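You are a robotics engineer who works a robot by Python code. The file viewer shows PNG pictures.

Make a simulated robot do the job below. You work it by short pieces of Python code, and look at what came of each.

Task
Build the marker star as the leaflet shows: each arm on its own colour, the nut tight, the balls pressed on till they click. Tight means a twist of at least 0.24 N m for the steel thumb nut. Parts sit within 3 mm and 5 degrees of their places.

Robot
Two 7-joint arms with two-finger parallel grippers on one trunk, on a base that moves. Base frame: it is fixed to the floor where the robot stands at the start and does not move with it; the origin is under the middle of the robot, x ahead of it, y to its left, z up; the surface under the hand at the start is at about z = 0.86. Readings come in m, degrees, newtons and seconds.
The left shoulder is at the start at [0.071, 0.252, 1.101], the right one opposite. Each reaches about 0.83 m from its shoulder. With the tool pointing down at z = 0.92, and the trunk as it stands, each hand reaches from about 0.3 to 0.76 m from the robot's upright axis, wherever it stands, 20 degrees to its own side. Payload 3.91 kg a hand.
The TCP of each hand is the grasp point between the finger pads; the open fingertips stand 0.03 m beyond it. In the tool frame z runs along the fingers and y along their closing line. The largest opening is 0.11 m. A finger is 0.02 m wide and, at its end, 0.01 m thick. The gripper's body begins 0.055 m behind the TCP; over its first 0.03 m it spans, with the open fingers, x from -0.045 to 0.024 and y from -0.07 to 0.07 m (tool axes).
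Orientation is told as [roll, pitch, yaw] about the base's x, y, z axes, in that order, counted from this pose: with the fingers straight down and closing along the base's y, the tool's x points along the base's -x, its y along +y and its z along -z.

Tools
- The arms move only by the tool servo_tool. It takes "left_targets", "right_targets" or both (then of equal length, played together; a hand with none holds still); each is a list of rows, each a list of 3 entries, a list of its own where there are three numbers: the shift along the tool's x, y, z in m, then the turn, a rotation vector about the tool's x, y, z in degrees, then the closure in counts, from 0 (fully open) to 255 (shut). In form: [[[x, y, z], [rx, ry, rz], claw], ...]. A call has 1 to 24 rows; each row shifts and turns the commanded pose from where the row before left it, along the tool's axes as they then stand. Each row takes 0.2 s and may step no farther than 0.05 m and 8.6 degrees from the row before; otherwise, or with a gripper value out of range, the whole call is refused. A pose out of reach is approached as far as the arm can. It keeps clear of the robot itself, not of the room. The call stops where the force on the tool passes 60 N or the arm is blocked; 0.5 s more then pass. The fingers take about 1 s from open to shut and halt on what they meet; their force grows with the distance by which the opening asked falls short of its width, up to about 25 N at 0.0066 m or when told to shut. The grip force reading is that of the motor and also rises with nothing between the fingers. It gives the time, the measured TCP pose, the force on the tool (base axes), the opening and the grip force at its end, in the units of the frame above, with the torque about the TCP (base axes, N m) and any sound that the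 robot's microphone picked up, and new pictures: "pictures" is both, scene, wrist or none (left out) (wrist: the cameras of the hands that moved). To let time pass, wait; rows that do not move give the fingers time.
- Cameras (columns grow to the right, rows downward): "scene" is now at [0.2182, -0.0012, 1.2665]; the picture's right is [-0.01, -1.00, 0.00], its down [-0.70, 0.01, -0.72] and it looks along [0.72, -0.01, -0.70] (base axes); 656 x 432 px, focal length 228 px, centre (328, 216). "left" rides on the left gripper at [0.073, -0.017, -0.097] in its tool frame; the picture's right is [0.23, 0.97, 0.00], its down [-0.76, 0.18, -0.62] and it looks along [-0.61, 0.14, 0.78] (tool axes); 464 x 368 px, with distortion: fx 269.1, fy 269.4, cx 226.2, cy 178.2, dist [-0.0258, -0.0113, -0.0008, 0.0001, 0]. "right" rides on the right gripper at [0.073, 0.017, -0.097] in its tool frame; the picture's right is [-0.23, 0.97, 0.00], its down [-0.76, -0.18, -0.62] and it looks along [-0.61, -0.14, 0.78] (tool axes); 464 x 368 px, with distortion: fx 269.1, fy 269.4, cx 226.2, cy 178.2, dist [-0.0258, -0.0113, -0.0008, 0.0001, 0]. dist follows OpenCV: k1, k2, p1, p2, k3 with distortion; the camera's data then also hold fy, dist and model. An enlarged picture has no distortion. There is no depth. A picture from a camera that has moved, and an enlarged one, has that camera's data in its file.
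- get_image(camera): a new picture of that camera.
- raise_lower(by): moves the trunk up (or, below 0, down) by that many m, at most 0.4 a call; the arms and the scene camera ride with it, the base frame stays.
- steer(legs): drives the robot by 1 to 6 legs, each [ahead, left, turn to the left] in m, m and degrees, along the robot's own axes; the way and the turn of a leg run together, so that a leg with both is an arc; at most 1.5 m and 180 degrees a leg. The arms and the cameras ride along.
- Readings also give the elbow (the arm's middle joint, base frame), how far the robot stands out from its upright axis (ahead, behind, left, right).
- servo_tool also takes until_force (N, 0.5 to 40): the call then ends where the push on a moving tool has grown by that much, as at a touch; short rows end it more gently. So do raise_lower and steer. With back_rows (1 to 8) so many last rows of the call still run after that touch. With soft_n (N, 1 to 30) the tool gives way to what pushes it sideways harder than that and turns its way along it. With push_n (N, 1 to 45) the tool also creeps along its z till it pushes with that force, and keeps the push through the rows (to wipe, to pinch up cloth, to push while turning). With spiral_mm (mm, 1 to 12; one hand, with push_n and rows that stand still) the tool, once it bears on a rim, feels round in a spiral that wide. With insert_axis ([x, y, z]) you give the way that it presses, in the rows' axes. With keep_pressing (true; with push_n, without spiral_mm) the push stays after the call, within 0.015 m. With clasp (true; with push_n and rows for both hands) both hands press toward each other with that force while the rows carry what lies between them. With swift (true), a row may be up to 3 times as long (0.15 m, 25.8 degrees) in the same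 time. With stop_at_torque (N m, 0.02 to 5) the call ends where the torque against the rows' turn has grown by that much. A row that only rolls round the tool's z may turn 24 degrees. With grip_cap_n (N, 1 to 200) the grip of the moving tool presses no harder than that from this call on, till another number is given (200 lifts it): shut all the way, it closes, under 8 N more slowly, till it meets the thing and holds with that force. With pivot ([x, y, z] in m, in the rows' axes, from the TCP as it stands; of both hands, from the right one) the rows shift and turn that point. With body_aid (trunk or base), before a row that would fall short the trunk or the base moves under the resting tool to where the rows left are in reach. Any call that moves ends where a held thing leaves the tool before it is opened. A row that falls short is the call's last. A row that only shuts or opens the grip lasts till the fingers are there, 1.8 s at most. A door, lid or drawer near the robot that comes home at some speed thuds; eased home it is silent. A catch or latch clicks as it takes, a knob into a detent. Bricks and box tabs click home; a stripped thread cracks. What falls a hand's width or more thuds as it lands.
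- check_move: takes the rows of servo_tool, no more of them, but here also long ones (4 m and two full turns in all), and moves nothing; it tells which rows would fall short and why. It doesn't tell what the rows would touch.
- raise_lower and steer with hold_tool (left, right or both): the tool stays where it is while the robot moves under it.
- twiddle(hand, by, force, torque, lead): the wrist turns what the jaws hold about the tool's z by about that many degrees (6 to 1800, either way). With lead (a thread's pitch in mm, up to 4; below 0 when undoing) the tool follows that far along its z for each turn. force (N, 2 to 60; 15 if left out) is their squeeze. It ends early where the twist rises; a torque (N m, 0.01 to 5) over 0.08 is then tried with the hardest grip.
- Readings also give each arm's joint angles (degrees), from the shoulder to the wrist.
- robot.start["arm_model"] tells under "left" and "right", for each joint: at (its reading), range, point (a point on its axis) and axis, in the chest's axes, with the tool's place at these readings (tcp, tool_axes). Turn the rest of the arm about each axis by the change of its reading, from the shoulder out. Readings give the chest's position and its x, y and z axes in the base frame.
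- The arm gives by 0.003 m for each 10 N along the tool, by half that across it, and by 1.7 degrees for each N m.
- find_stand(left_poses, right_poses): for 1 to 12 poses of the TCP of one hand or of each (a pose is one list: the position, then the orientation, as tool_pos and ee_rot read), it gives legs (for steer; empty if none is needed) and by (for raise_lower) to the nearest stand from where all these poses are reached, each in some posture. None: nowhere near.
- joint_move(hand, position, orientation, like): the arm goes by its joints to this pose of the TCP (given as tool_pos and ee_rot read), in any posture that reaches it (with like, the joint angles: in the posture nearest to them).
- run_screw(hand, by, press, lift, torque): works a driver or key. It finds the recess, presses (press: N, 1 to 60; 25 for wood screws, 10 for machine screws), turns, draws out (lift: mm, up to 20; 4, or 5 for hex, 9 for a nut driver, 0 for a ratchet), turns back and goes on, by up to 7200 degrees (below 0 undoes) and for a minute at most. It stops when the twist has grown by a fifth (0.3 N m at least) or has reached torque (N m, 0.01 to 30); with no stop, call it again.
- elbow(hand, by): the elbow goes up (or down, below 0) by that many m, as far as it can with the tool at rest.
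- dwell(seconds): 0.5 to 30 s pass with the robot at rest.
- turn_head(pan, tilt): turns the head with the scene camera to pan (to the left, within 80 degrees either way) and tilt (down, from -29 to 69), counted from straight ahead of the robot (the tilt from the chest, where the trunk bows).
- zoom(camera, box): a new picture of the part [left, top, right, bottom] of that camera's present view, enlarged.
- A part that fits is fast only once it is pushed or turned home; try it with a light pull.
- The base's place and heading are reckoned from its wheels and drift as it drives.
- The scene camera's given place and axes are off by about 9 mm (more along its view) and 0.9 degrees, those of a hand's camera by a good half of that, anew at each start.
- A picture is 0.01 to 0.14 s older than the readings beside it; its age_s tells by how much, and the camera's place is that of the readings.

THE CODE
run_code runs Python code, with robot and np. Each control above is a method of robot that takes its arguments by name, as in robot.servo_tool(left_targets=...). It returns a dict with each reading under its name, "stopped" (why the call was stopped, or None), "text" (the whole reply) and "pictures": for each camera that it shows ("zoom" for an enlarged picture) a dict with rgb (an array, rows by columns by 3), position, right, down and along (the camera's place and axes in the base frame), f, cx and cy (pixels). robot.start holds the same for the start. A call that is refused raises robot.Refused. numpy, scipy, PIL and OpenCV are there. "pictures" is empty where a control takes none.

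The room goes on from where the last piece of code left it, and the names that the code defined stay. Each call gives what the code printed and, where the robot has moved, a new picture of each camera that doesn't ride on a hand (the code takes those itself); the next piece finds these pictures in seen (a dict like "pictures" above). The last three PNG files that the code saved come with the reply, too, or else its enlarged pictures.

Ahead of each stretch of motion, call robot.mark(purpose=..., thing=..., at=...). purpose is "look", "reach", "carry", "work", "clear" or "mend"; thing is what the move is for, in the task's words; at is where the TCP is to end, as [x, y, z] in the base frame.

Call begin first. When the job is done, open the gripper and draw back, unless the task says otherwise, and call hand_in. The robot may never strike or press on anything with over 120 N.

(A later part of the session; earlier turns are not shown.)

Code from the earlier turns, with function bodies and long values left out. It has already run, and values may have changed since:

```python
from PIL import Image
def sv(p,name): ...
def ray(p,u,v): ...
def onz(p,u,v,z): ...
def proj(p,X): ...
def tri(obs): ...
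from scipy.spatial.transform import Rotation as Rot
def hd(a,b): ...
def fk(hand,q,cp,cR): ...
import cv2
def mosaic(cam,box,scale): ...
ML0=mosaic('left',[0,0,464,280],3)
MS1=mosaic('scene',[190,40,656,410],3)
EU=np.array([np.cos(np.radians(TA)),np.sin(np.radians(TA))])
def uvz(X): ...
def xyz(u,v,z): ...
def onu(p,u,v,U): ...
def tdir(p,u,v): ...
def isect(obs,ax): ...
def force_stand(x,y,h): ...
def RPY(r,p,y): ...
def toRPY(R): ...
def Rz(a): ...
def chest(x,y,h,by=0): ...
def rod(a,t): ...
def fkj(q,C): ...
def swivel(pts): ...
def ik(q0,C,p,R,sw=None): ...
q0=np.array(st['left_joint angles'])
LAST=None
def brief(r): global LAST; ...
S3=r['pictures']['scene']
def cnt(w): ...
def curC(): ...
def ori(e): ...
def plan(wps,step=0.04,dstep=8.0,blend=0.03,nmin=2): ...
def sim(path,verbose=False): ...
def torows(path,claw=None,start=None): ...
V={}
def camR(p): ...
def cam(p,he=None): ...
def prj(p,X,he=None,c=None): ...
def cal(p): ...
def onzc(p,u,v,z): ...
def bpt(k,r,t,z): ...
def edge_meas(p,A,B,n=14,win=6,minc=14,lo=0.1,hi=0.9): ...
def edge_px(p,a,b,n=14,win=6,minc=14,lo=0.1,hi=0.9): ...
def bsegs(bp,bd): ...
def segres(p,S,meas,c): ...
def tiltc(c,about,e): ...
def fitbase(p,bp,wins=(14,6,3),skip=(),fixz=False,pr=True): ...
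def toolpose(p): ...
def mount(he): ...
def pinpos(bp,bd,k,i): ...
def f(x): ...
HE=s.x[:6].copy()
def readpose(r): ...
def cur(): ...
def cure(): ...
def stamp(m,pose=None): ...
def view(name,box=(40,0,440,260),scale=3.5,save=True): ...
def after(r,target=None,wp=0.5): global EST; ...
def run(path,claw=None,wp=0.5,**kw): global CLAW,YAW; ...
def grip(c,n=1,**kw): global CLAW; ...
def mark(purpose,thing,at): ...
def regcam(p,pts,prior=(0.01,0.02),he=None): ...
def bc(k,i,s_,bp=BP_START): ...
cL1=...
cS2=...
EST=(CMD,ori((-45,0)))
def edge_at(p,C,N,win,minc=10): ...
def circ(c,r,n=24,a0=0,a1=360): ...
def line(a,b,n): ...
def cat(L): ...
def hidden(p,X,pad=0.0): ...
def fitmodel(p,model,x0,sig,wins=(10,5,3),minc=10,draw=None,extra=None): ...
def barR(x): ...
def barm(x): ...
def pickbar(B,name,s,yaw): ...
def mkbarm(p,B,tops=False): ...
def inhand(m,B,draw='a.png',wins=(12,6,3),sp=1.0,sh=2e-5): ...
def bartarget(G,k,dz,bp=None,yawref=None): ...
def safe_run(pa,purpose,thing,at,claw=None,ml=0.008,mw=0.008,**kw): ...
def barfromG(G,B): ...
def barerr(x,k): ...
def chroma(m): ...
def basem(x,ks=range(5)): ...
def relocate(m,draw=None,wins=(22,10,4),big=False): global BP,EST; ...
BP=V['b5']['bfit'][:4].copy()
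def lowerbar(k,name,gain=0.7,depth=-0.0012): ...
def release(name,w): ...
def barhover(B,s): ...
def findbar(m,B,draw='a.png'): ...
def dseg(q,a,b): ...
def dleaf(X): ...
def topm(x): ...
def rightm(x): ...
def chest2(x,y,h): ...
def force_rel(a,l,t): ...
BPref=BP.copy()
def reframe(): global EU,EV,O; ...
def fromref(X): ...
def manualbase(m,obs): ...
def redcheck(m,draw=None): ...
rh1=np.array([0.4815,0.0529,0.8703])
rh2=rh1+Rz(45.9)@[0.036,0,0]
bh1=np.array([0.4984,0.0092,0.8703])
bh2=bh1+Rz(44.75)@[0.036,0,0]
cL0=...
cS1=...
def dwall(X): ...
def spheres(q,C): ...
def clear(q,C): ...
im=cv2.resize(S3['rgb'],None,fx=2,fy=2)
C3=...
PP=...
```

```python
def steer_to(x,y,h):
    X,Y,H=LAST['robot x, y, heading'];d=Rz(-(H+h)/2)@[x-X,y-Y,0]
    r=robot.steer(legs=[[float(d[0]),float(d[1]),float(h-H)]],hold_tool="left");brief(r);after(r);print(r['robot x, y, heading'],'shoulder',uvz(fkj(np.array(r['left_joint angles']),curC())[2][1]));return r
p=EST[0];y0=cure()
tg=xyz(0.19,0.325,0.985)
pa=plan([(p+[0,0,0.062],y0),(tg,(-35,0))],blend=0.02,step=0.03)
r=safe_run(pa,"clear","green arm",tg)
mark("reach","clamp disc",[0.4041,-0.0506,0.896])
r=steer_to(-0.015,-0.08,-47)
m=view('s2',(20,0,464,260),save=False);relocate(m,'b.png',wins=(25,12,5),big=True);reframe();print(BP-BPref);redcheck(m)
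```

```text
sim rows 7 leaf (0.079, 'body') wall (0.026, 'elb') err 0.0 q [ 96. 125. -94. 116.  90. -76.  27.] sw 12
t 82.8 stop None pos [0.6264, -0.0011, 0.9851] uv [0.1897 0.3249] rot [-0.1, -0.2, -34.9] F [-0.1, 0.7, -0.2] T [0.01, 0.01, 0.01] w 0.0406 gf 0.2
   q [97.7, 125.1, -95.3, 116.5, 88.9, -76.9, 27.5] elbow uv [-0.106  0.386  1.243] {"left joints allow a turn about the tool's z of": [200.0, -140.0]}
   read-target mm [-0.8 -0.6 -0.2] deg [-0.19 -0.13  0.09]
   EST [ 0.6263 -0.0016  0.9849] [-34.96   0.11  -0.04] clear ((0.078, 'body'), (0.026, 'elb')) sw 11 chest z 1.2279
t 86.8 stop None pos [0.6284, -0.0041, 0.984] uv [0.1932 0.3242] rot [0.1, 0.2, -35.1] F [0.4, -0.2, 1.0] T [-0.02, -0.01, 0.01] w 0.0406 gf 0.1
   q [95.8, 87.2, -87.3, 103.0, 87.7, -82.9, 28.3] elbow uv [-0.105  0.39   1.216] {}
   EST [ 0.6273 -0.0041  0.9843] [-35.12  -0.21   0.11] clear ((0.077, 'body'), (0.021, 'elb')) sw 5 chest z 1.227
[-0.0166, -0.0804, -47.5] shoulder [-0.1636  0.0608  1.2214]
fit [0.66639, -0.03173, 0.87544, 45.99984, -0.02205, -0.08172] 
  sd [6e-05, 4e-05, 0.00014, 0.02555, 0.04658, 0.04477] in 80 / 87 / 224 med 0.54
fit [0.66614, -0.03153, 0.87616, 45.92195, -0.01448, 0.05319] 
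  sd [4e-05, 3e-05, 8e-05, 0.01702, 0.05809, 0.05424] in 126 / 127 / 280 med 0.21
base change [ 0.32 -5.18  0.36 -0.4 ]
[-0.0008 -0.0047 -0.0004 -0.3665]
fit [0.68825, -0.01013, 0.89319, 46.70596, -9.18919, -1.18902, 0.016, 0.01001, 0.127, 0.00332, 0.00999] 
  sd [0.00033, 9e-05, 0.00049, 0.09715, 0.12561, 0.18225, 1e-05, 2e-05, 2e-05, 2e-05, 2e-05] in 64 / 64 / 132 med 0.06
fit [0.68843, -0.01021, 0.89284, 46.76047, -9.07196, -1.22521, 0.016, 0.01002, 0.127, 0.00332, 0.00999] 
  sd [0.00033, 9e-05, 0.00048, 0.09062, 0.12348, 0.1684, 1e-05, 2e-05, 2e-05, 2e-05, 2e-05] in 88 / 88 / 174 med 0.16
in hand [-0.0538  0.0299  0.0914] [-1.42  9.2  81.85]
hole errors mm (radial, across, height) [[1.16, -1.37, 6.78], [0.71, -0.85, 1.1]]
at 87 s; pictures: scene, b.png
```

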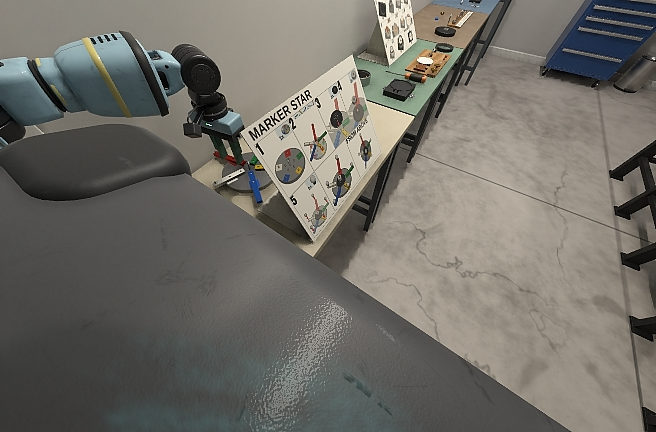

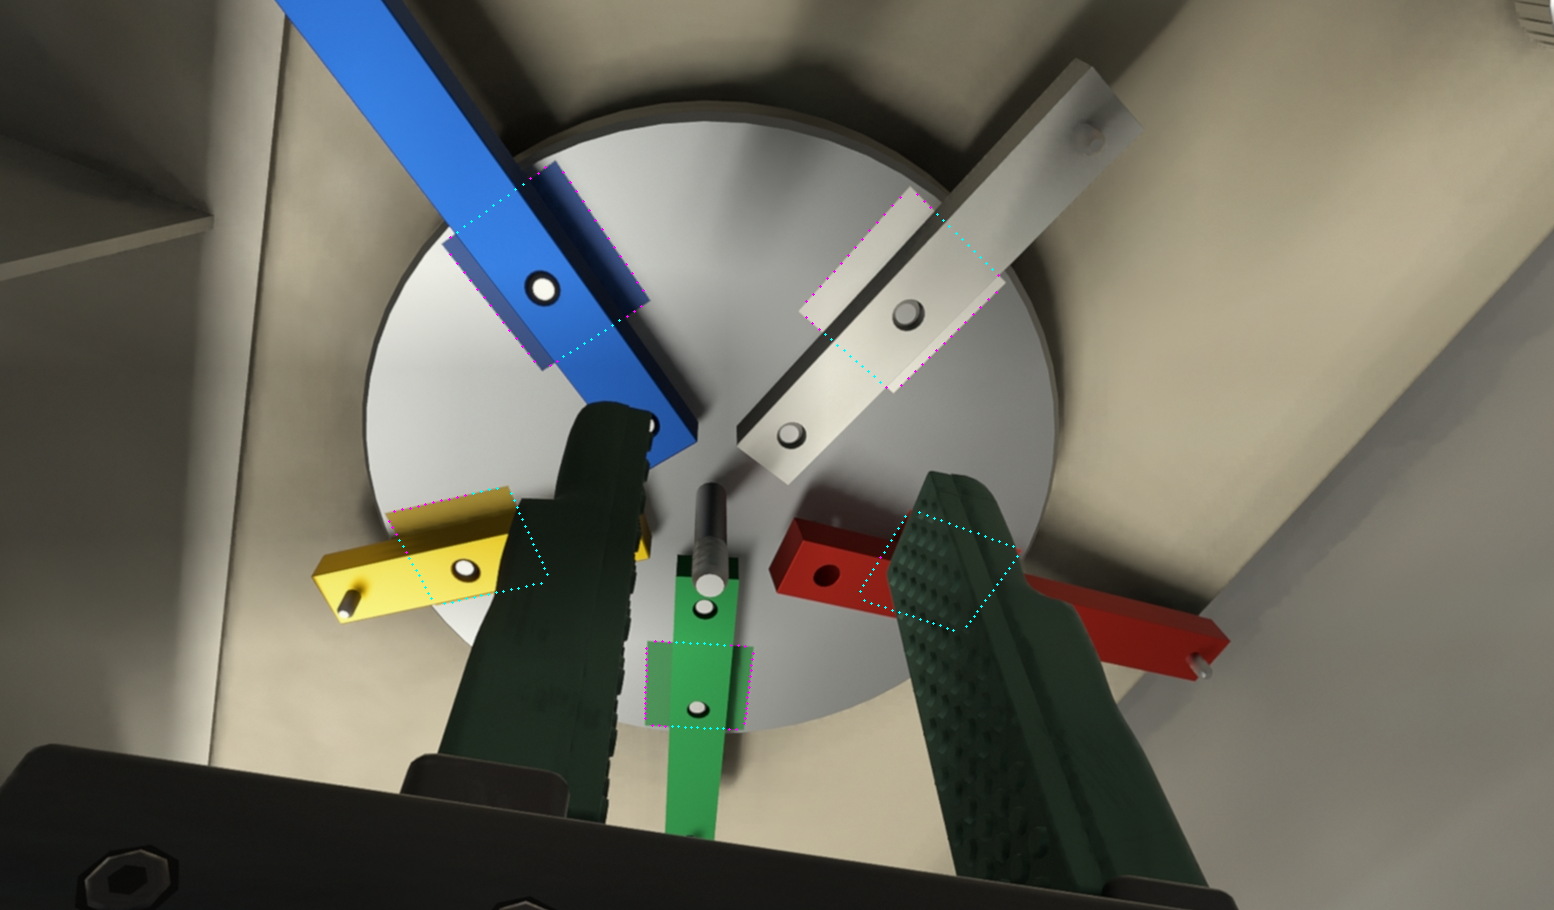

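```python
DP=fromref([0.4041,-0.0506,0.8784]);hov=DP+[0,0,0.055]
pa=plan([(xyz(0.065,0.27,0.975),(-45,0)),(hov+[0,0,0.025]-np.r_[0.004*EU,0],(-45.6,0)),(hov,(-45.6,0))],blend=0.03,step=0.03)
r=safe_run(pa,"reach","clamp disc",DP+[0,0,0.018])
m=view('d0')
```

```text
sim rows 13 leaf (0.024, 'wr') wall (0.016, 'elb') err 0.4 q [ 88.  83. -95. 143.  70. -78.  64.] sw 8
t 89.7 stop None pos [0.4028, -0.055, 0.9352] uv [0.0687 0.1306] rot [0.0, 0.0, -45.6] F [0.2, 0.5, -0.3] T [0.0, -0.01, -0.02] w 0.0406 gf 0.2
   q [83.0, 83.1, -89.6, 142.6, 70.2, -78.8, 63.4] elbow uv [-0.089  0.384  1.195] {"left joints allow a turn about the tool's z of": [230.0, -110.0]}
   read-target mm [-0.2 -1.7  1.7] deg [ 0.02  0.01 -0.02]
   EST [ 0.4031 -0.0544  0.9342] [-45.61  -0.01   0.  ] clear ((0.023, 'wr'), (0.026, 'elb')) sw 7 chest z 1.2278
at 90 s; pictures: scene, v_d0.png
```

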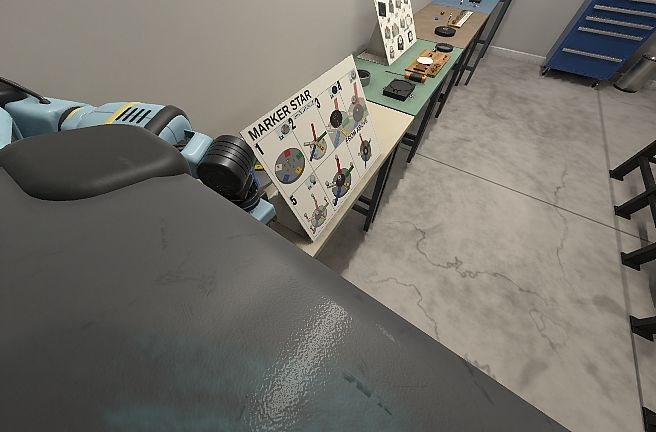

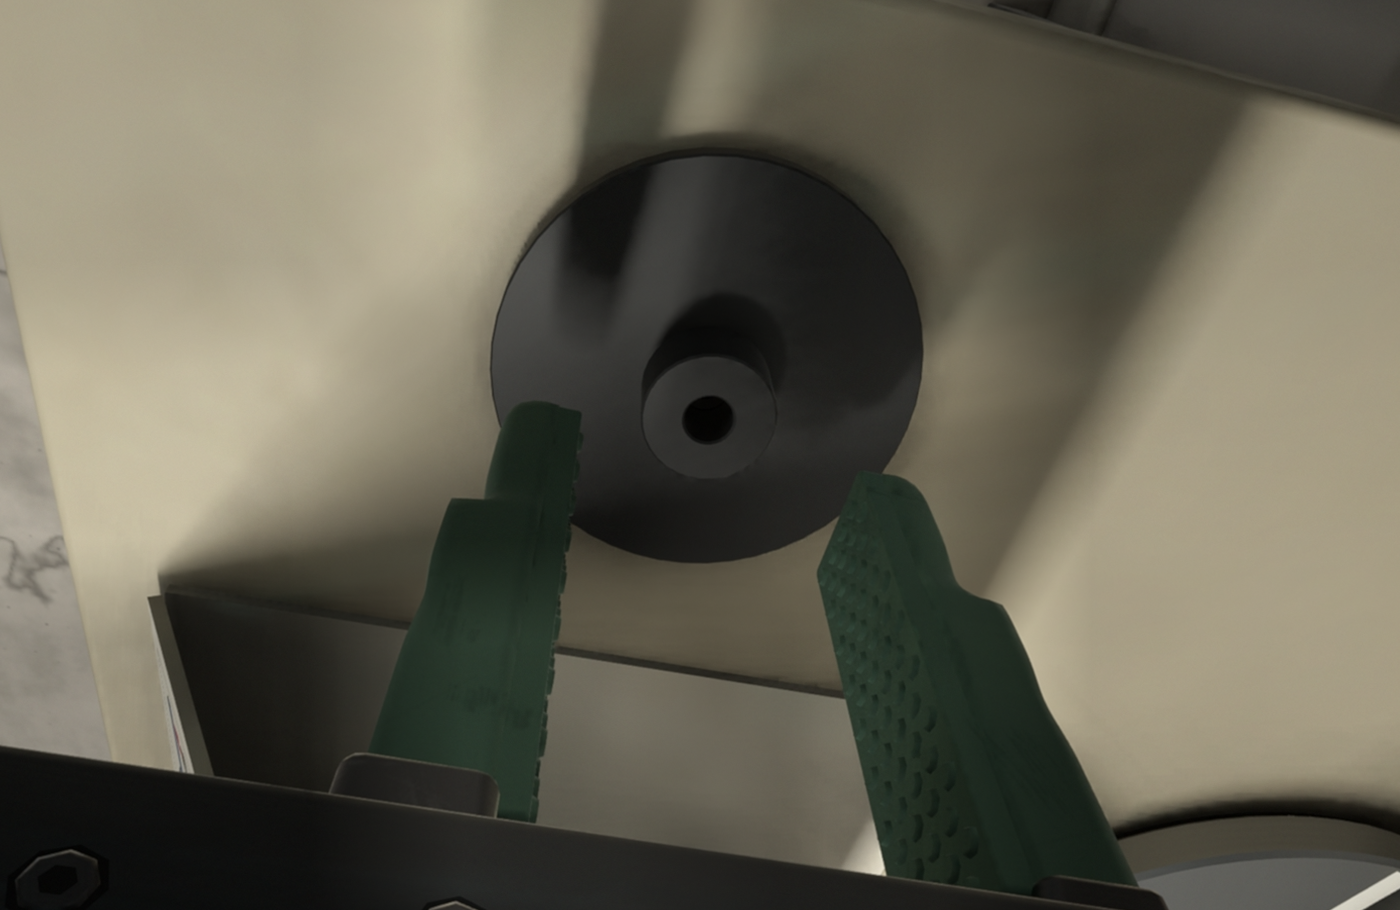

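```python
def tiltR(a,b): return Rot.from_rotvec(np.radians([a,b,0])).as_matrix()
def cylsil(p,c0,R,z0,z1,n=40):
    d=cam(p)[0]-c0;az=np.degrees(np.arctan2(d[1],d[0]));h=np.hypot(d[0],d[1]);return az,np.degrees(np.arccos(min(1,R/h)))
# disc: x,y,z bottom centre, tiltx, tilty, R, t, rb, H, rh
def mkdisc(p,x0):
    az,ha=cylsil(p,x0[:3],x0[5],0,0)
    def mod(x):
        X,T=cat([circ([0,0,0],x[5],30,az-ha+8,az+ha-8),circ([0,0,x[6]],x[5],60,az+ha+8,az+360-ha-8),circ([0,0,x[8]],x[7],36),circ([0,0,x[8]],x[9],24)]);R=tiltR(x[3],x[4]);return x[:3]+X@R.T,T@R.T
    return mod
for n,zt in (('w0',0.8607),('w1',0.8601)):
    x0=np.array([0.4041,-0.0506,zt,0,0,0.042,0.004,0.012,0.018,0.0045]);p=V[n]
    xd=fitmodel(p,mkdisc(p,x0),x0,[.003,.003,1e-5,.02,.02,.003,.001,.002,.002,.001],wins=(16,8,4,2),minc=4)
x0=np.r_[DP[:2],0.8603,0,0,xd[5:]]
DX=fitmodel(m,mkdisc(m,x0),x0,[.004,.004,.003,.05,.05,1e-5,1e-5,1e-5,1e-4,1e-4],wins=(16,8,4,2),minc=4,draw='a.png')
```

```text
fit [0.40364, -0.05115, 0.8607, 0.00336, -0.00205, 0.03998, 0.00555, 0.01172, 0.01901, 0.00444] 
  sd [0.00013, 3e-05, 1e-05, 0.01955, 0.01983, 8e-05, 0.00021, 3e-05, 0.00016, 3e-05] in 84 / 103 / 150 med 0.27
fit [0.40473, -0.05116, 0.8601, 0.00512, 0.00097, 0.04174, 0.0028, 0.01205, 0.01724, 0.00428] 
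  sd [0.00017, 5e-05, 1e-05, 0.01956, 0.01988, 0.00013, 0.00023, 3e-05, 0.00016, 2e-05] in 82 / 88 / 150 med 0.2
fit [0.40707, -0.05459, 0.85466, -0.02803, -0.04612, 0.04174, 0.0028, 0.01205, 0.01724, 0.00472] 
  sd [4e-05, 2e-05, 9e-05, 0.04114, 0.04549, 1e-05, 1e-05, 1e-05, 6e-05, 3e-05] in 108 / 121 / 150 med 0.24
at 90 s; pictures: a.png
```

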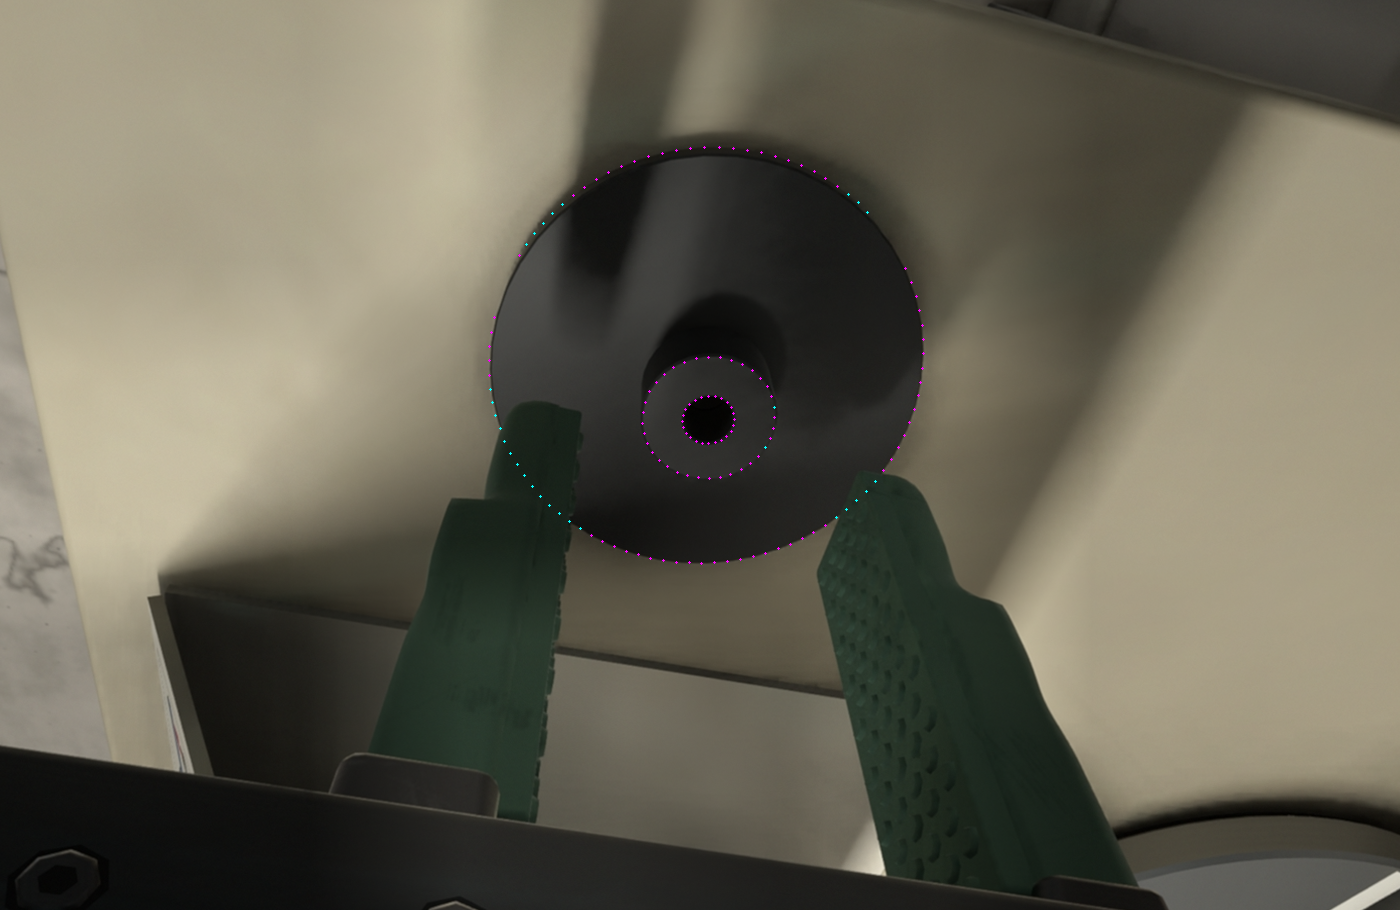

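```python
x0=np.r_[DP[:2],0.8603,0,0,0.040,0.005,0.0118,0.0185,0.0045]
DX=fitmodel(m,mkdisc(m,x0),x0,[.004,.004,1e-5,.02,.02,.002,.001,.001,.002,5e-4],wins=(10,5,3,2),minc=4)
p=V['w1'];x1=np.r_[0.4037,-0.0511,0.8601,0,0,DX[5:]];fitmodel(p,mkdisc(p,x1),x1,[.003,.003,1e-5,.02,.02,.003,.001,.002,.002,.001],wins=(8,4,2),minc=3,draw='b.png')
tg=np.r_[DX[:2],0.8603+0.0075+0.0293]
assert np.linalg.norm(DX[:2]-DP[:2])<0.004
pa=plan([(tg+[0,0,0.015],(-45.6,0)),(tg,(-45.6,0))],step=0.014,blend=0.012)
r=safe_run(pa,"reach","clamp disc",tg);assert r['left_force'][2]<4
r=grip(255,2);after(r,np.r_[EST[0],cure()],0.65)
m=view('d1',save=False)
DX1=fitmodel(m,mkdisc(m,DX),DX,[.004,.004,.002,.05,.05,1e-5,1e-5,1e-4,1e-4,1e-4],wins=(14,7,3,2),minc=3,draw='a.png')
```

```text
fit [0.40429, -0.05322, 0.8603, 0.00092, -0.00071, 0.0399, 0.00429, 0.01161, 0.01781, 0.00464] 
  sd [8e-05, 4e-05, 1e-05, 0.01937, 0.01989, 7e-05, 0.00024, 2e-05, 0.00018, 2e-05] in 112 / 118 / 150 med 0.16
fit [0.40472, -0.05115, 0.8601, 0.0098, 0.00098, 0.04004, 0.00411, 0.01205, 0.01725, 0.00428] 
  sd [0.00011, 3e-05, 1e-05, 0.01895, 0.01986, 9e-05, 0.00015, 2e-05, 0.0001, 2e-05] in 105 / 107 / 150 med 0.17
sim rows 5 leaf (0.024, 'wr') wall (0.026, 'elb') err 0.0 q [ 79.  81. -93. 139.  64. -74.  64.] sw 10
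t 91.2 stop None pos [0.4044, -0.0531, 0.8964] uv [0.0684 0.1331] rot [0.0, 0.0, -45.6] F [-0.3, 0.1, -0.1] T [-0.01, 0.0, 0.04] w 0.0406 gf 0.1
   q [83.6, 81.3, -98.1, 139.6, 63.9, -73.5, 64.2] elbow uv [-0.084  0.384  1.189] {"left joints allow a turn about the tool's z of": [230.0, -110.0]}
   read-target mm [-0.5  0.4 -0.7] deg [-0.03  0.    0.01]
   EST [ 0.4041 -0.053   0.8968] [-45.6    0.01  -0.01] clear ((0.024, 'wr'), (0.028, 'elb')) sw 11 chest z 1.2277
t 91.9 stop None pos [0.4044, -0.053, 0.8963] uv [0.0684 0.1331] rot [0.0, 0.0, -45.6] F [0.4, 0.2, -0.3] T [-0.03, 0.0, 0.0] w 0.0227 gf 25.0
   q [83.6, 81.3, -98.1, 139.6, 63.9, -73.5, 64.2] elbow uv [-0.084  0.384  1.189] {'left_mean force': [0.2, 0.23, 0.01], 'right_mean force': [-0.13, -0.13, -0.06], "left joints allow a turn about the tool's z of": [230.0, -110.0]}
   read-target mm [-0.2  0.3 -0.4] deg [-0.02  0.    0.01]
   EST [ 0.404  -0.0529  0.8966] [-45.59   0.01  -0.02] clear ((0.024, 'wr'), (0.028, 'elb')) sw 11 chest z 1.2277
fit [0.40465, -0.05375, 0.86015, 0.00369, 0.01887, 0.0399, 0.00429, 0.01156, 0.01783, 0.00461] 
  sd [3e-05, 2e-05, 6e-05, 0.04283, 0.04258, 1e-05, 1e-05, 3e-05, 5e-05, 3e-05] in 78 / 86 / 150 med 0.23
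at 92 s; pictures: scene, b.png, a.png
```

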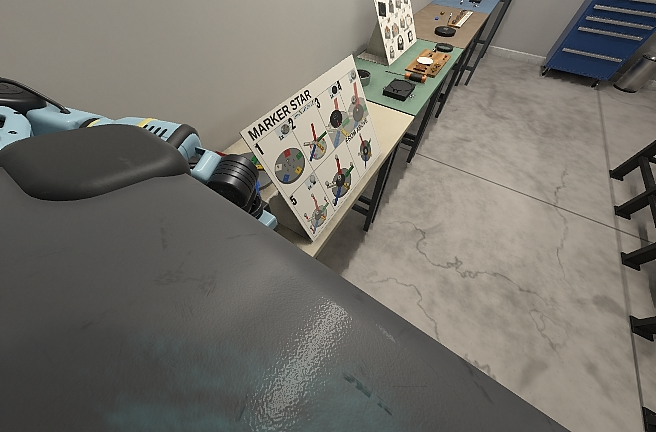

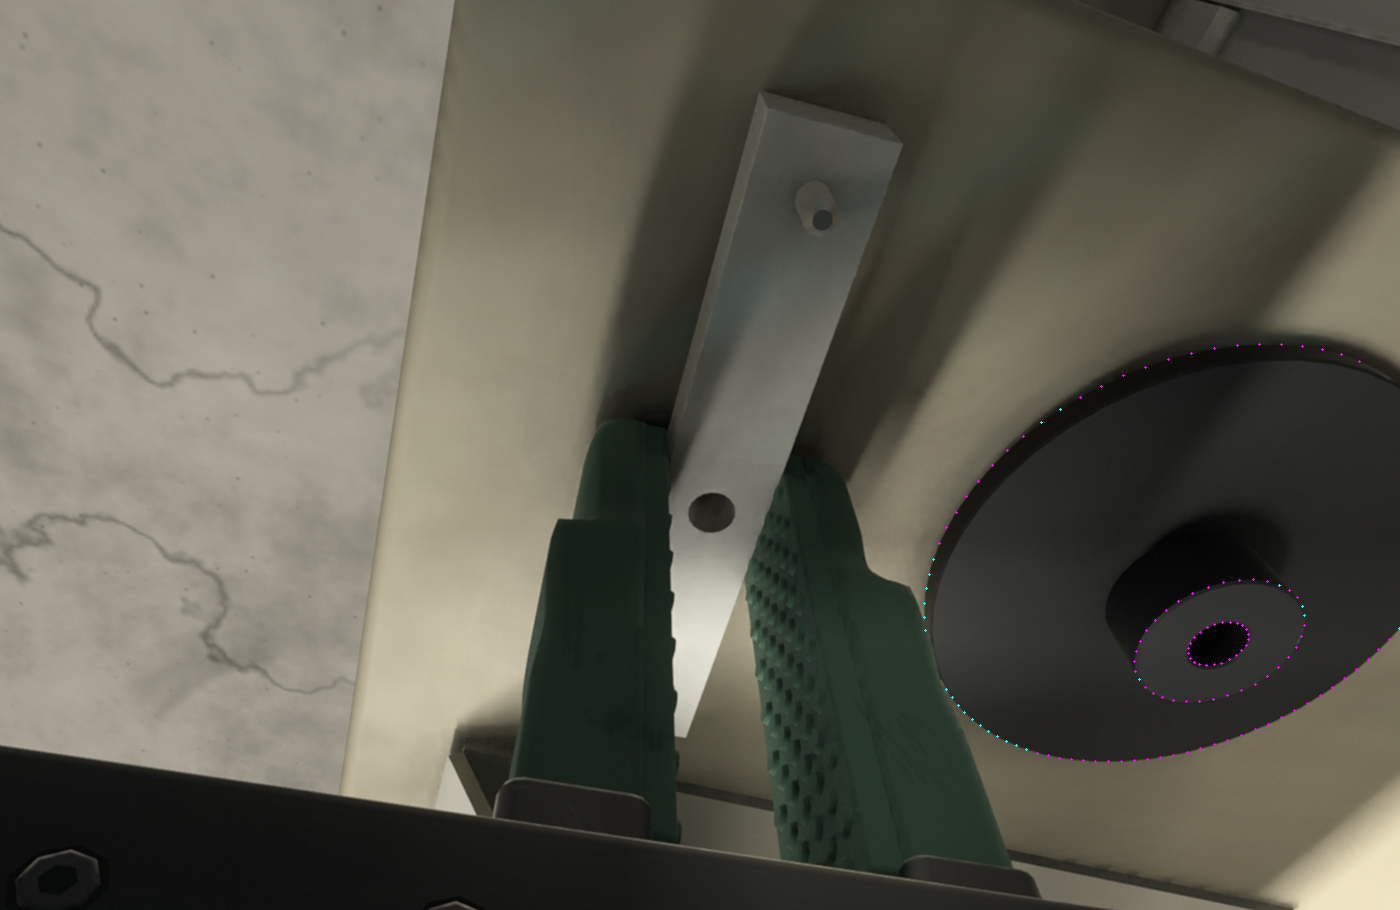

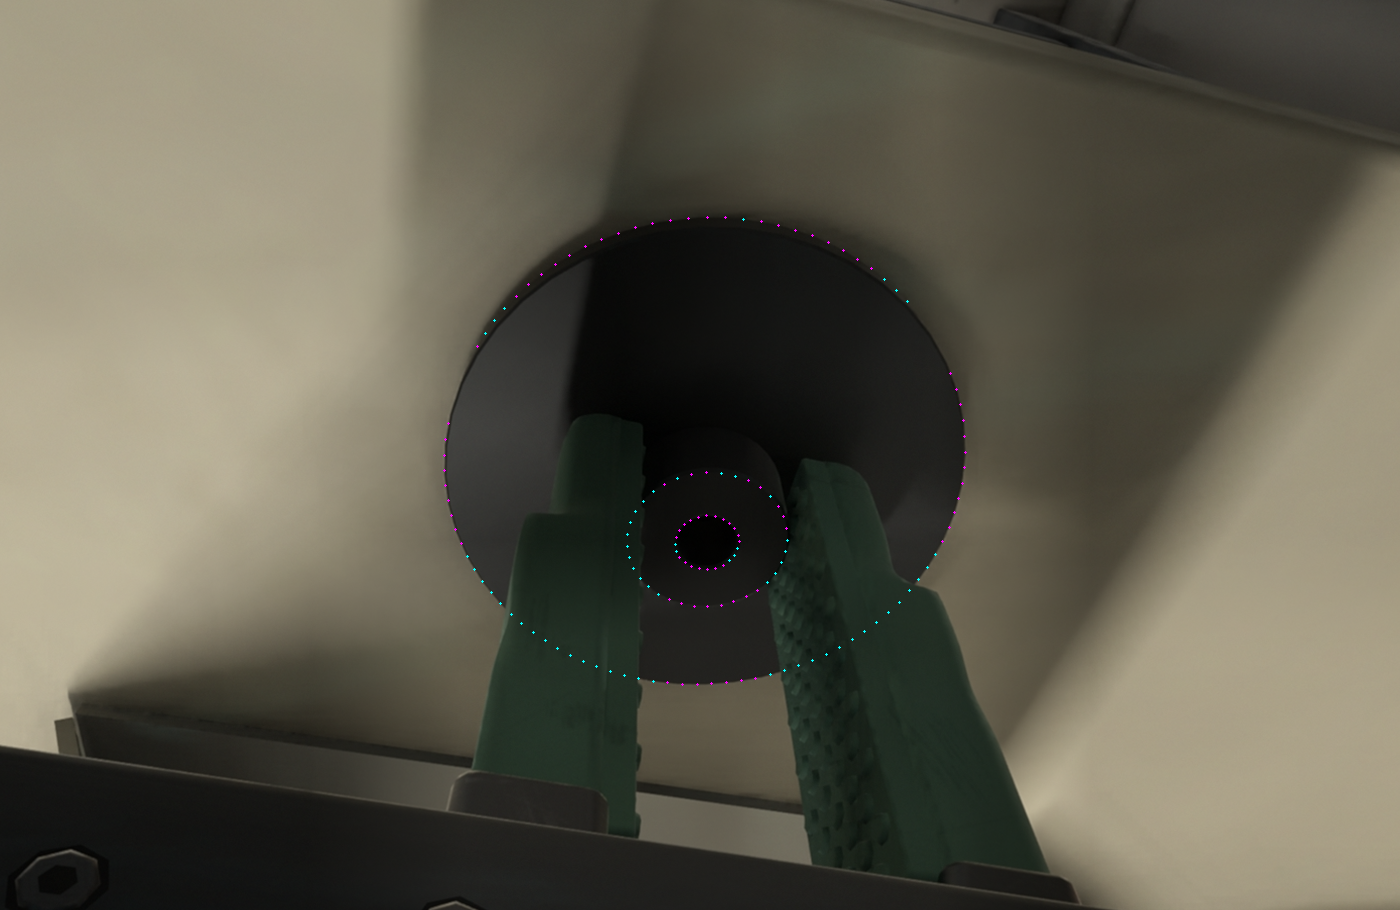

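```python
t,R=m['T'];GD=(R.T@(DX1[:3]-t),R.T@np.array([0,0,1.]));print(GD)
def ontarget(Gp,X,e): return np.array(X)-ori(e)@Gp
e=(-40,0,0);t=ontarget(GD[0],BP[:3]+[0,0,0.042],e);p=EST[0];y0=cure()
pa=plan([(p+[0,0,0.05],y0),(xyz(0.075,0.275,0.975),(-44,0)),(np.r_[t[:2],0.982],e),(t,e)],blend=0.025,step=0.03)
r=safe_run(pa,"carry","clamp disc",t-[0,0,0.032])
m=view('d2',(20,0,464,260),save=False);relocate(m,'b.png');redcheck(m,'a.png')
t,R=EST;x0=np.r_[t+R@GD[0],0,0,DX1[5:]]
x=fitmodel(m,mkdisc(m,x0),x0,[.002,.002,.001,.2,.2,1e-5,1e-5,1e-4,1e-4,1e-4],wins=(5,3,2),minc=3);print('disc err',(x[:3]-BP[:3])*1000,(x0[:3]-BP[:3])*1000)
```

```text
(array([-0.0011, -0.0001,  0.0365]), array([-0.0002, -0.0003, -1.    ]))
sim rows 15 leaf (0.021, 'body') wall (0.016, 'elb') err 0.0 q [ 93.  79. -88.  91.  87. -79.  20.] sw 6
t 95.3 stop None pos [0.6677, -0.0322, 0.9548] uv [0.2375 0.336 ] rot [0.1, -0.2, -40.0] F [-0.1, 0.5, -0.7] T [-0.01, 0.0, 0.02] w 0.0227 gf 25.4
   q [93.1, 78.9, -88.0, 90.6, 87.3, -79.2, 19.4] elbow uv [-0.061  0.378  1.202] {"left joints allow a turn about the tool's z of": [190.0, -150.0]}
   read-target mm [ 2.1 -1.6 -0.6] deg [-0.03 -0.16 -0.02]
   EST [ 0.6665 -0.0316  0.9544] [-40.01   0.07   0.04] clear ((0.097, 'body'), (0.032, 'elb')) sw 6 chest z 1.2282
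fit [0.66517, -0.03168, 0.87683, 45.93134, 0.0192, -0.04659] 
  sd [3e-05, 3e-05, 9e-05, 0.0187, 0.03812, 0.04739] in 75 / 80 / 224 med 0.2
fit [0.66524, -0.03187, 0.87656, 45.9295, -0.05103, -0.14704] 
  sd [3e-05, 2e-05, 6e-05, 0.02001, 0.05381, 0.05443] in 103 / 105 / 280 med 0.23
base change [-1.2  -0.3   0.38  0.01]
fit [0.68615, -0.01001, 0.89483, 46.47269, -9.58041, -1.20407, 0.016, 0.01001, 0.127, 0.00332, 0.00999] 
  sd [0.00026, 5e-05, 0.0004, 0.05175, 0.09189, 0.17477, 1e-05, 2e-05, 2e-05, 2e-05, 2e-05] in 77 / 81 / 132 med 0.07
fit [0.6862, -0.00996, 0.89473, 46.4642, -9.57015, -1.32892, 0.01601, 0.01001, 0.127, 0.00332, 0.00999] 
  sd [0.00022, 4e-05, 0.00036, 0.04608, 0.08478, 0.12584, 1e-05, 2e-05, 2e-05, 2e-05, 2e-05] in 106 / 109 / 174 med 0.07
in hand [-0.0012  0.0292  0.0596] [-1.4   9.55 86.46]
hole errors mm (radial, across, height) [[0.75, -0.26, 8.31], [0.25, 0.07, 2.32]]
fit [0.66731, -0.0323, 0.9178, 0.08413, -0.02089, 0.0399, 0.00429, 0.01165, 0.01783, 0.00466] 
  sd [3e-05, 2e-05, 6e-05, 0.06589, 0.07327, 1e-05, 1e-05, 2e-05, 5e-05, 2e-05] in 99 / 101 / 150 med 0.14
disc err [ 2.277  -0.499  41.2329] [ 2.2204 -0.495  41.3285]
at 95 s; pictures: scene, b.png, a.png
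```

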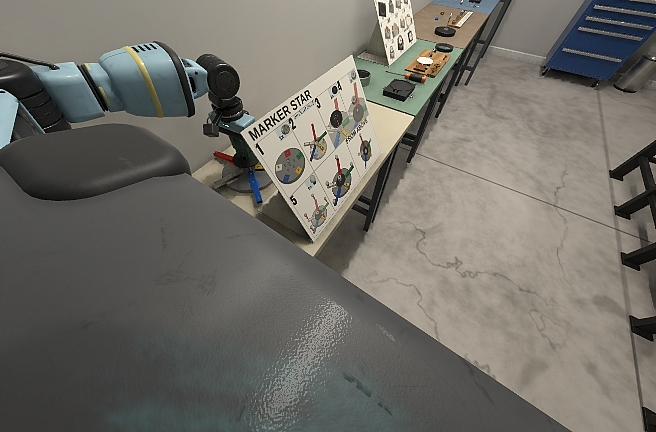

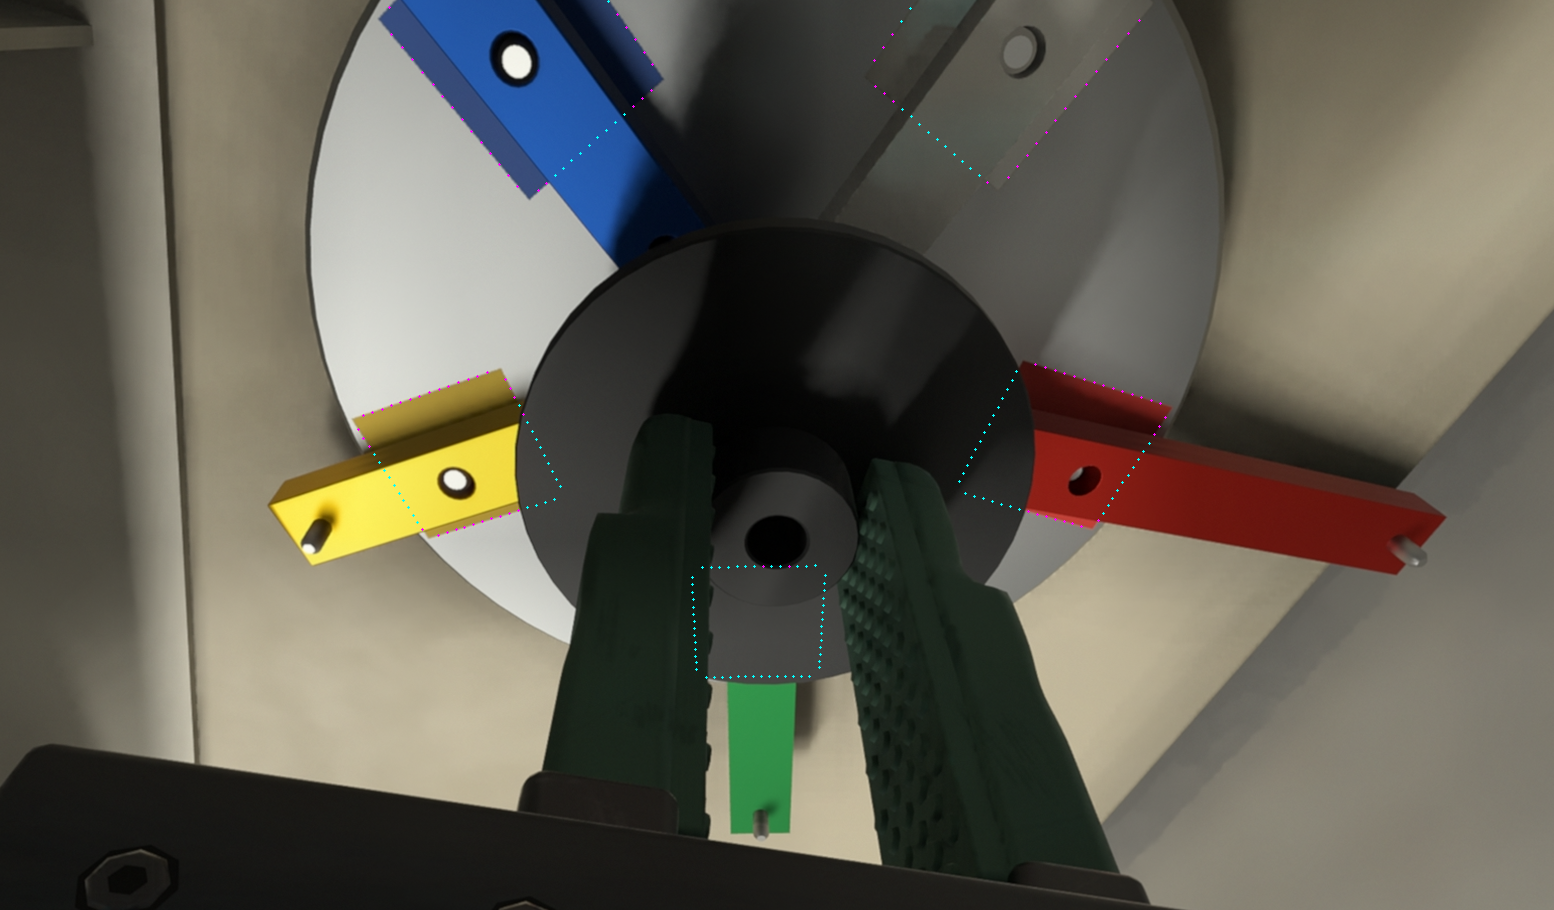

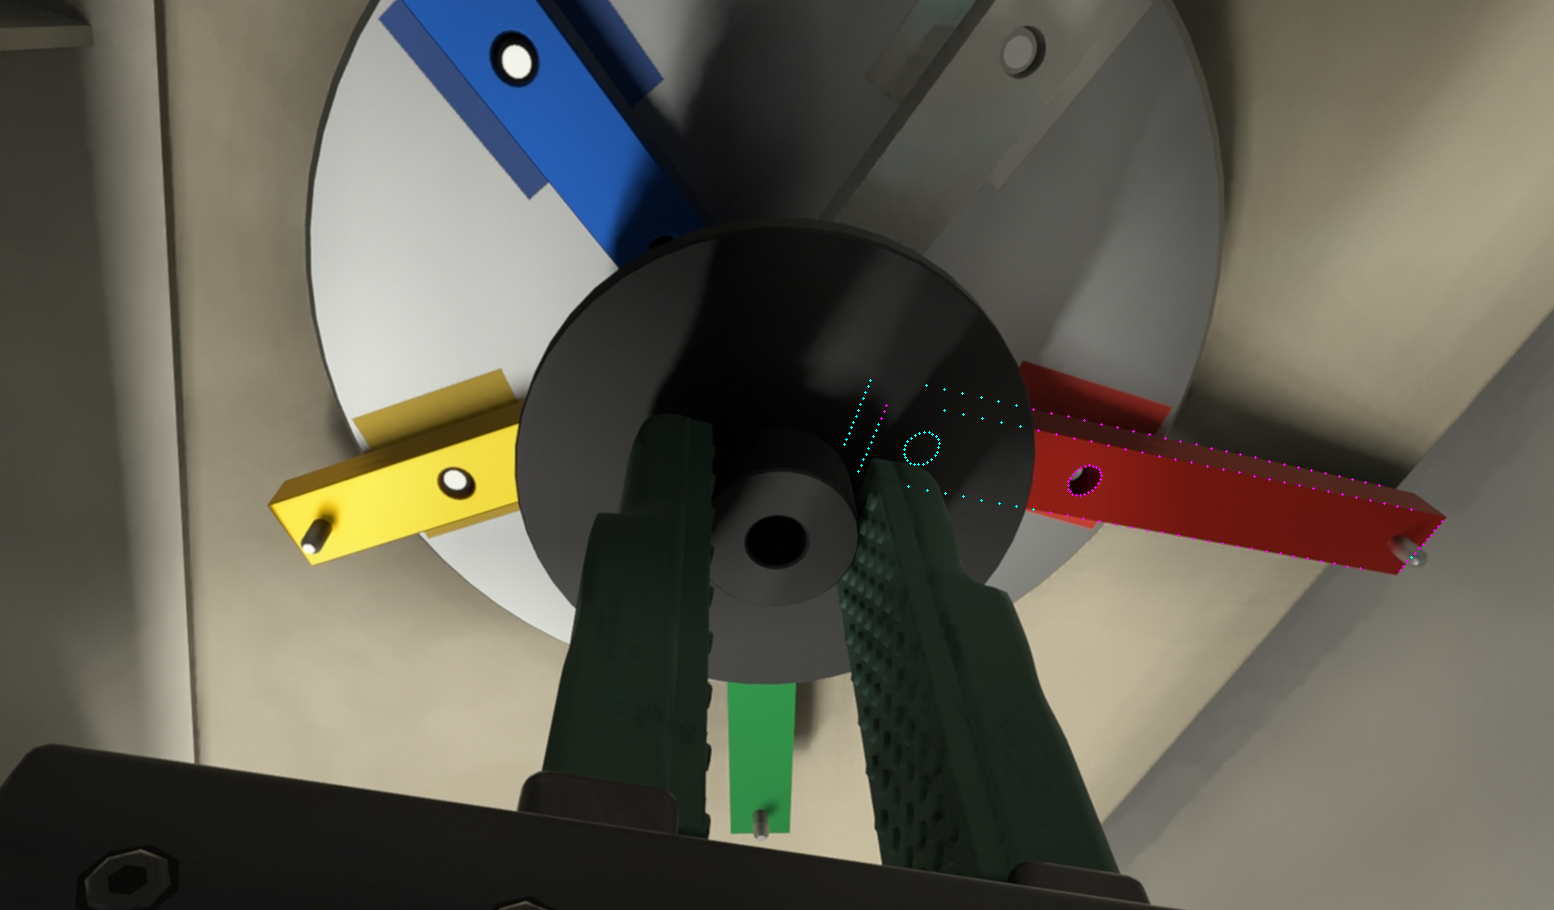

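```python
e=cure();p=EST[0];t=ontarget(GD[0],BP[:3]+[0,0,0.0395],e);t[:2]=p[:2]+0.85*(t[:2]-p[:2]);t2=t+[0,0,0.009-0.0395]
pa=np.vstack([plan([(t,e)],step=0.003,blend=0.0002,nmin=2),[np.r_[t+(t2-t)*k,e] for k in np.linspace(0,1,13)[1:]]])
mark("carry","clamp disc",t2)
r=run(pa,until_force=6)
m=view('d3',(20,0,464,260));relocate(m,wins=(12,5))
t,R=EST;x0=np.r_[t+R@GD[0],0,0,DX1[5:]]
x=fitmodel(m,mkdisc(m,x0),x0,[.002,.002,.001,.5,.5,1e-5,1e-5,1e-4,1e-4,1e-4],wins=(5,3,2),minc=3);print('disc err',(x[:3]-BP[:3])*1000,(x0[:3]-BP[:3])*1000)
```

```text
t 96.9 stop stopped in row 6 (left hand): the force on the tool changed by as much as was asked; the commanded pose now lies on the row's line, as far along as the tool got pos [0.6654, -0.0297, 0.9509] uv [0.2341 0.3361] rot [0.1, -0.2, -40.0] F [-0.2, 0.7, 0.8] T [0.0, -0.03, -0.02] w 0.0227 gf 24.9
   q [92.5, 79.2, -87.9, 91.3, 87.0, -78.6, 19.9] elbow uv [-0.066  0.379  1.204] {"left joints allow a turn about the tool's z of": [190.0, -150.0], 'stopped in row 6 (left hand)': "the force on the tool changed by as much as was asked; the commanded pose now lies on the row's line, as far along as the tool got"}
   read-target mm [-0.3  1.1 28.2] deg [-0.12 -0.3   0.02]
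   EST [ 0.6644 -0.0301  0.9502] [-39.99   0.23   0.09] clear ((0.095, 'body'), (0.032, 'elb')) sw 6 chest z 1.2282
fit [0.66634, -0.03128, 0.87593, 45.95367, 0.024, -0.07282] 
  sd [3e-05, 3e-05, 8e-05, 0.01804, 0.03789, 0.04431] in 78 / 87 / 224 med 0.29
fit [0.66635, -0.03142, 0.87581, 45.94356, -0.03961, -0.15253] 
  sd [3e-05, 2e-05, 6e-05, 0.01925, 0.05118, 0.04853] in 108 / 114 / 280 med 0.25
base change [ 1.11  0.44 -0.76  0.01]
fit [0.66526, -0.03088, 0.91367, 0.00885, -0.16704, 0.0399, 0.00429, 0.01165, 0.01783, 0.00466] 
  sd [3e-05, 2e-05, 7e-05, 0.07046, 0.07912, 1e-05, 1e-05, 2e-05, 6e-05, 2e-05] in 97 / 98 / 150 med 0.16
disc err [-0.888   0.4902 37.8645] [-0.9504  0.4961 37.9648]
at 97 s; pictures: scene, v_d3.png
```

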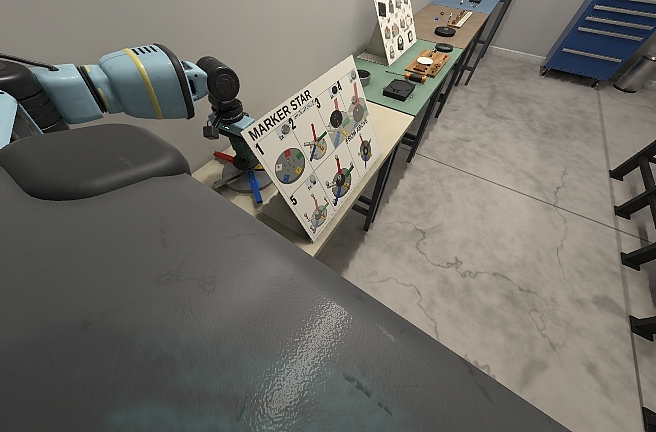

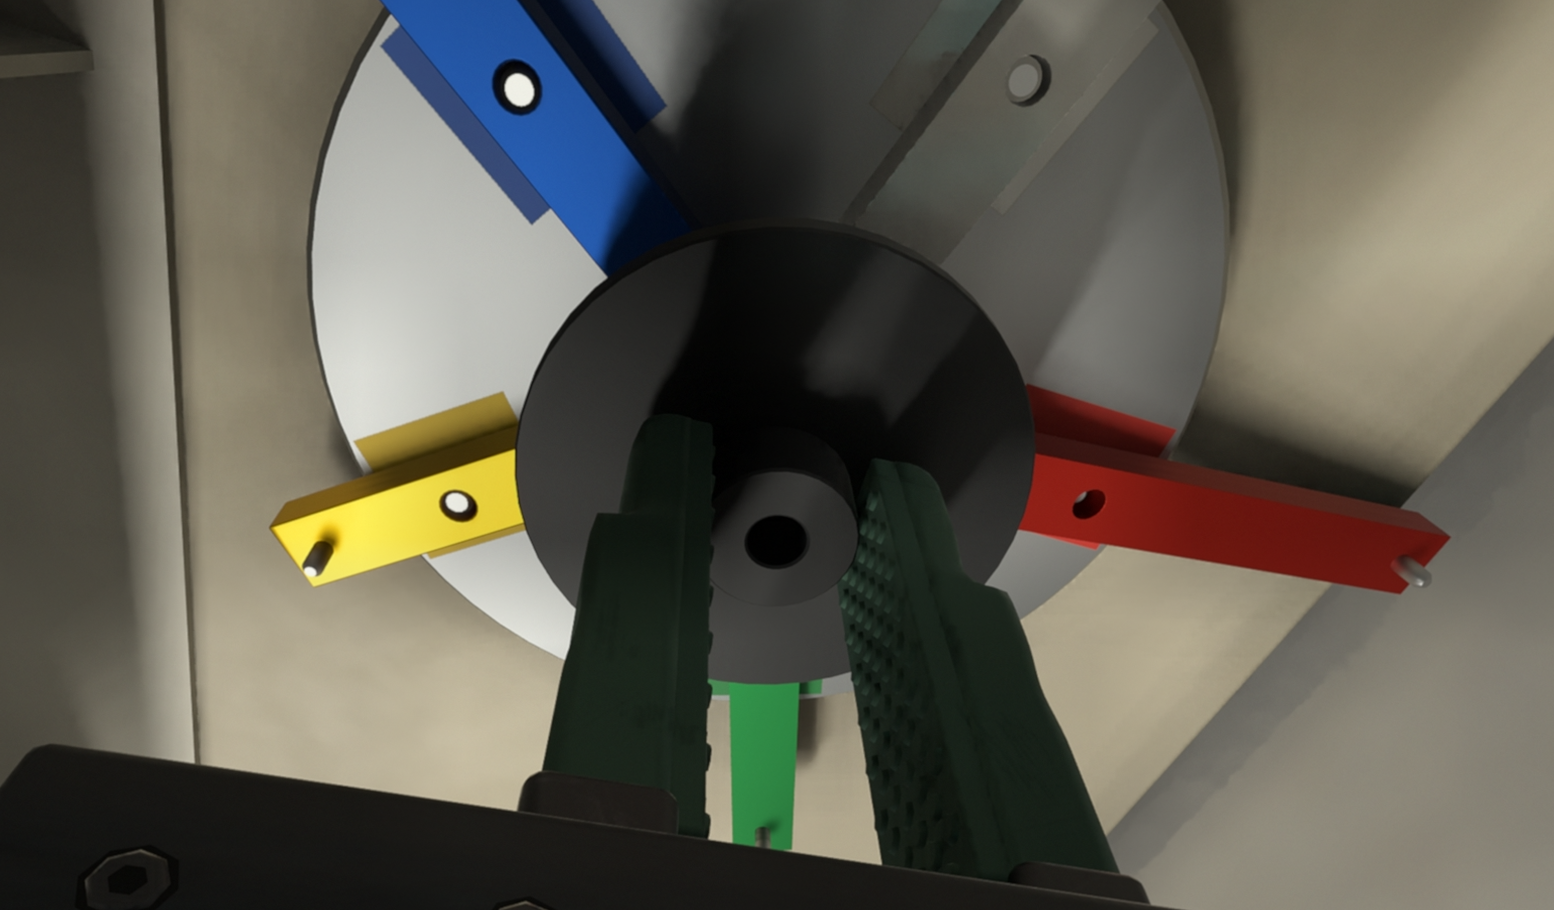

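```python
e=cure();p=EST[0];t=ontarget(GD[0],BP[:3]+[0,0,0.0372],e);t2=t+[0,0,0.009-0.0372]
pa=np.vstack([plan([(t,e)],step=0.003,blend=0.0002,nmin=2),[np.r_[t+(t2-t)*k,e] for k in np.r_[0.03,np.linspace(0,1,12)[1:]]]])
mark("carry","clamp disc",t2)
r=run(pa,until_force=6)
m=view('d4',(20,0,464,260));relocate(m,wins=(12,5))
t,R=EST;x0=np.r_[t+R@GD[0],0,0,DX1[5:]]
x=fitmodel(m,mkdisc(m,x0),x0,[.002,.002,.001,.5,.5,1e-5,1e-5,1e-4,1e-4,1e-4],wins=(5,3,2),minc=3);print('disc err',(x[:3]-BP[:3])*1000,(x0[:3]-BP[:3])*1000)
```

```text
t 100.0 stop None pos [0.6658, -0.031, 0.9232] uv [0.2353 0.3355] rot [0.1, -0.2, -40.0] F [1.3, -0.2, 1.7] T [0.08, 0.04, -0.01] w 0.0227 gf 25.3
   q [89.4, 78.0, -88.8, 89.6, 86.5, -74.8, 19.6] elbow uv [-0.058  0.376  1.196] {"left joints allow a turn about the tool's z of": [190.0, -150.0]}
   read-target mm [-0.5 -0.3  2. ] deg [ 0.02 -0.09 -0.02]
   EST [ 0.6651 -0.0307  0.9222] [-40.     0.12   0.05] clear ((0.086, 'body'), (0.034, 'elb')) sw 9 chest z 1.2282
fit [0.66629, -0.03183, 0.87522, 45.9251, -0.09853, -0.07069] 
  sd [3e-05, 2e-05, 6e-05, 0.01447, 0.03171, 0.03904] in 89 / 102 / 224 med 0.3
fit [0.66626, -0.03186, 0.87541, 45.92486, -0.01863, -0.10122] 
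  sd [2e-05, 2e-05, 4e-05, 0.01592, 0.03792, 0.03688] in 116 / 130 / 280 med 0.21
base change [ 0.02 -0.48 -0.4  -0.02]
fit [0.66589, -0.03149, 0.8857, 0.0427, 0.1065, 0.0399, 0.00429, 0.01164, 0.01789, 0.00442] 
  sd [3e-05, 2e-05, 7e-05, 0.08674, 0.08307, 1e-05, 1e-05, 3e-05, 6e-05, 4e-05] in 78 / 85 / 150 med 0.24
disc err [-0.2816  0.3496 10.2945] [-0.2936  0.3285 10.3805]
at 100 s; pictures: scene, v_d4.png
```

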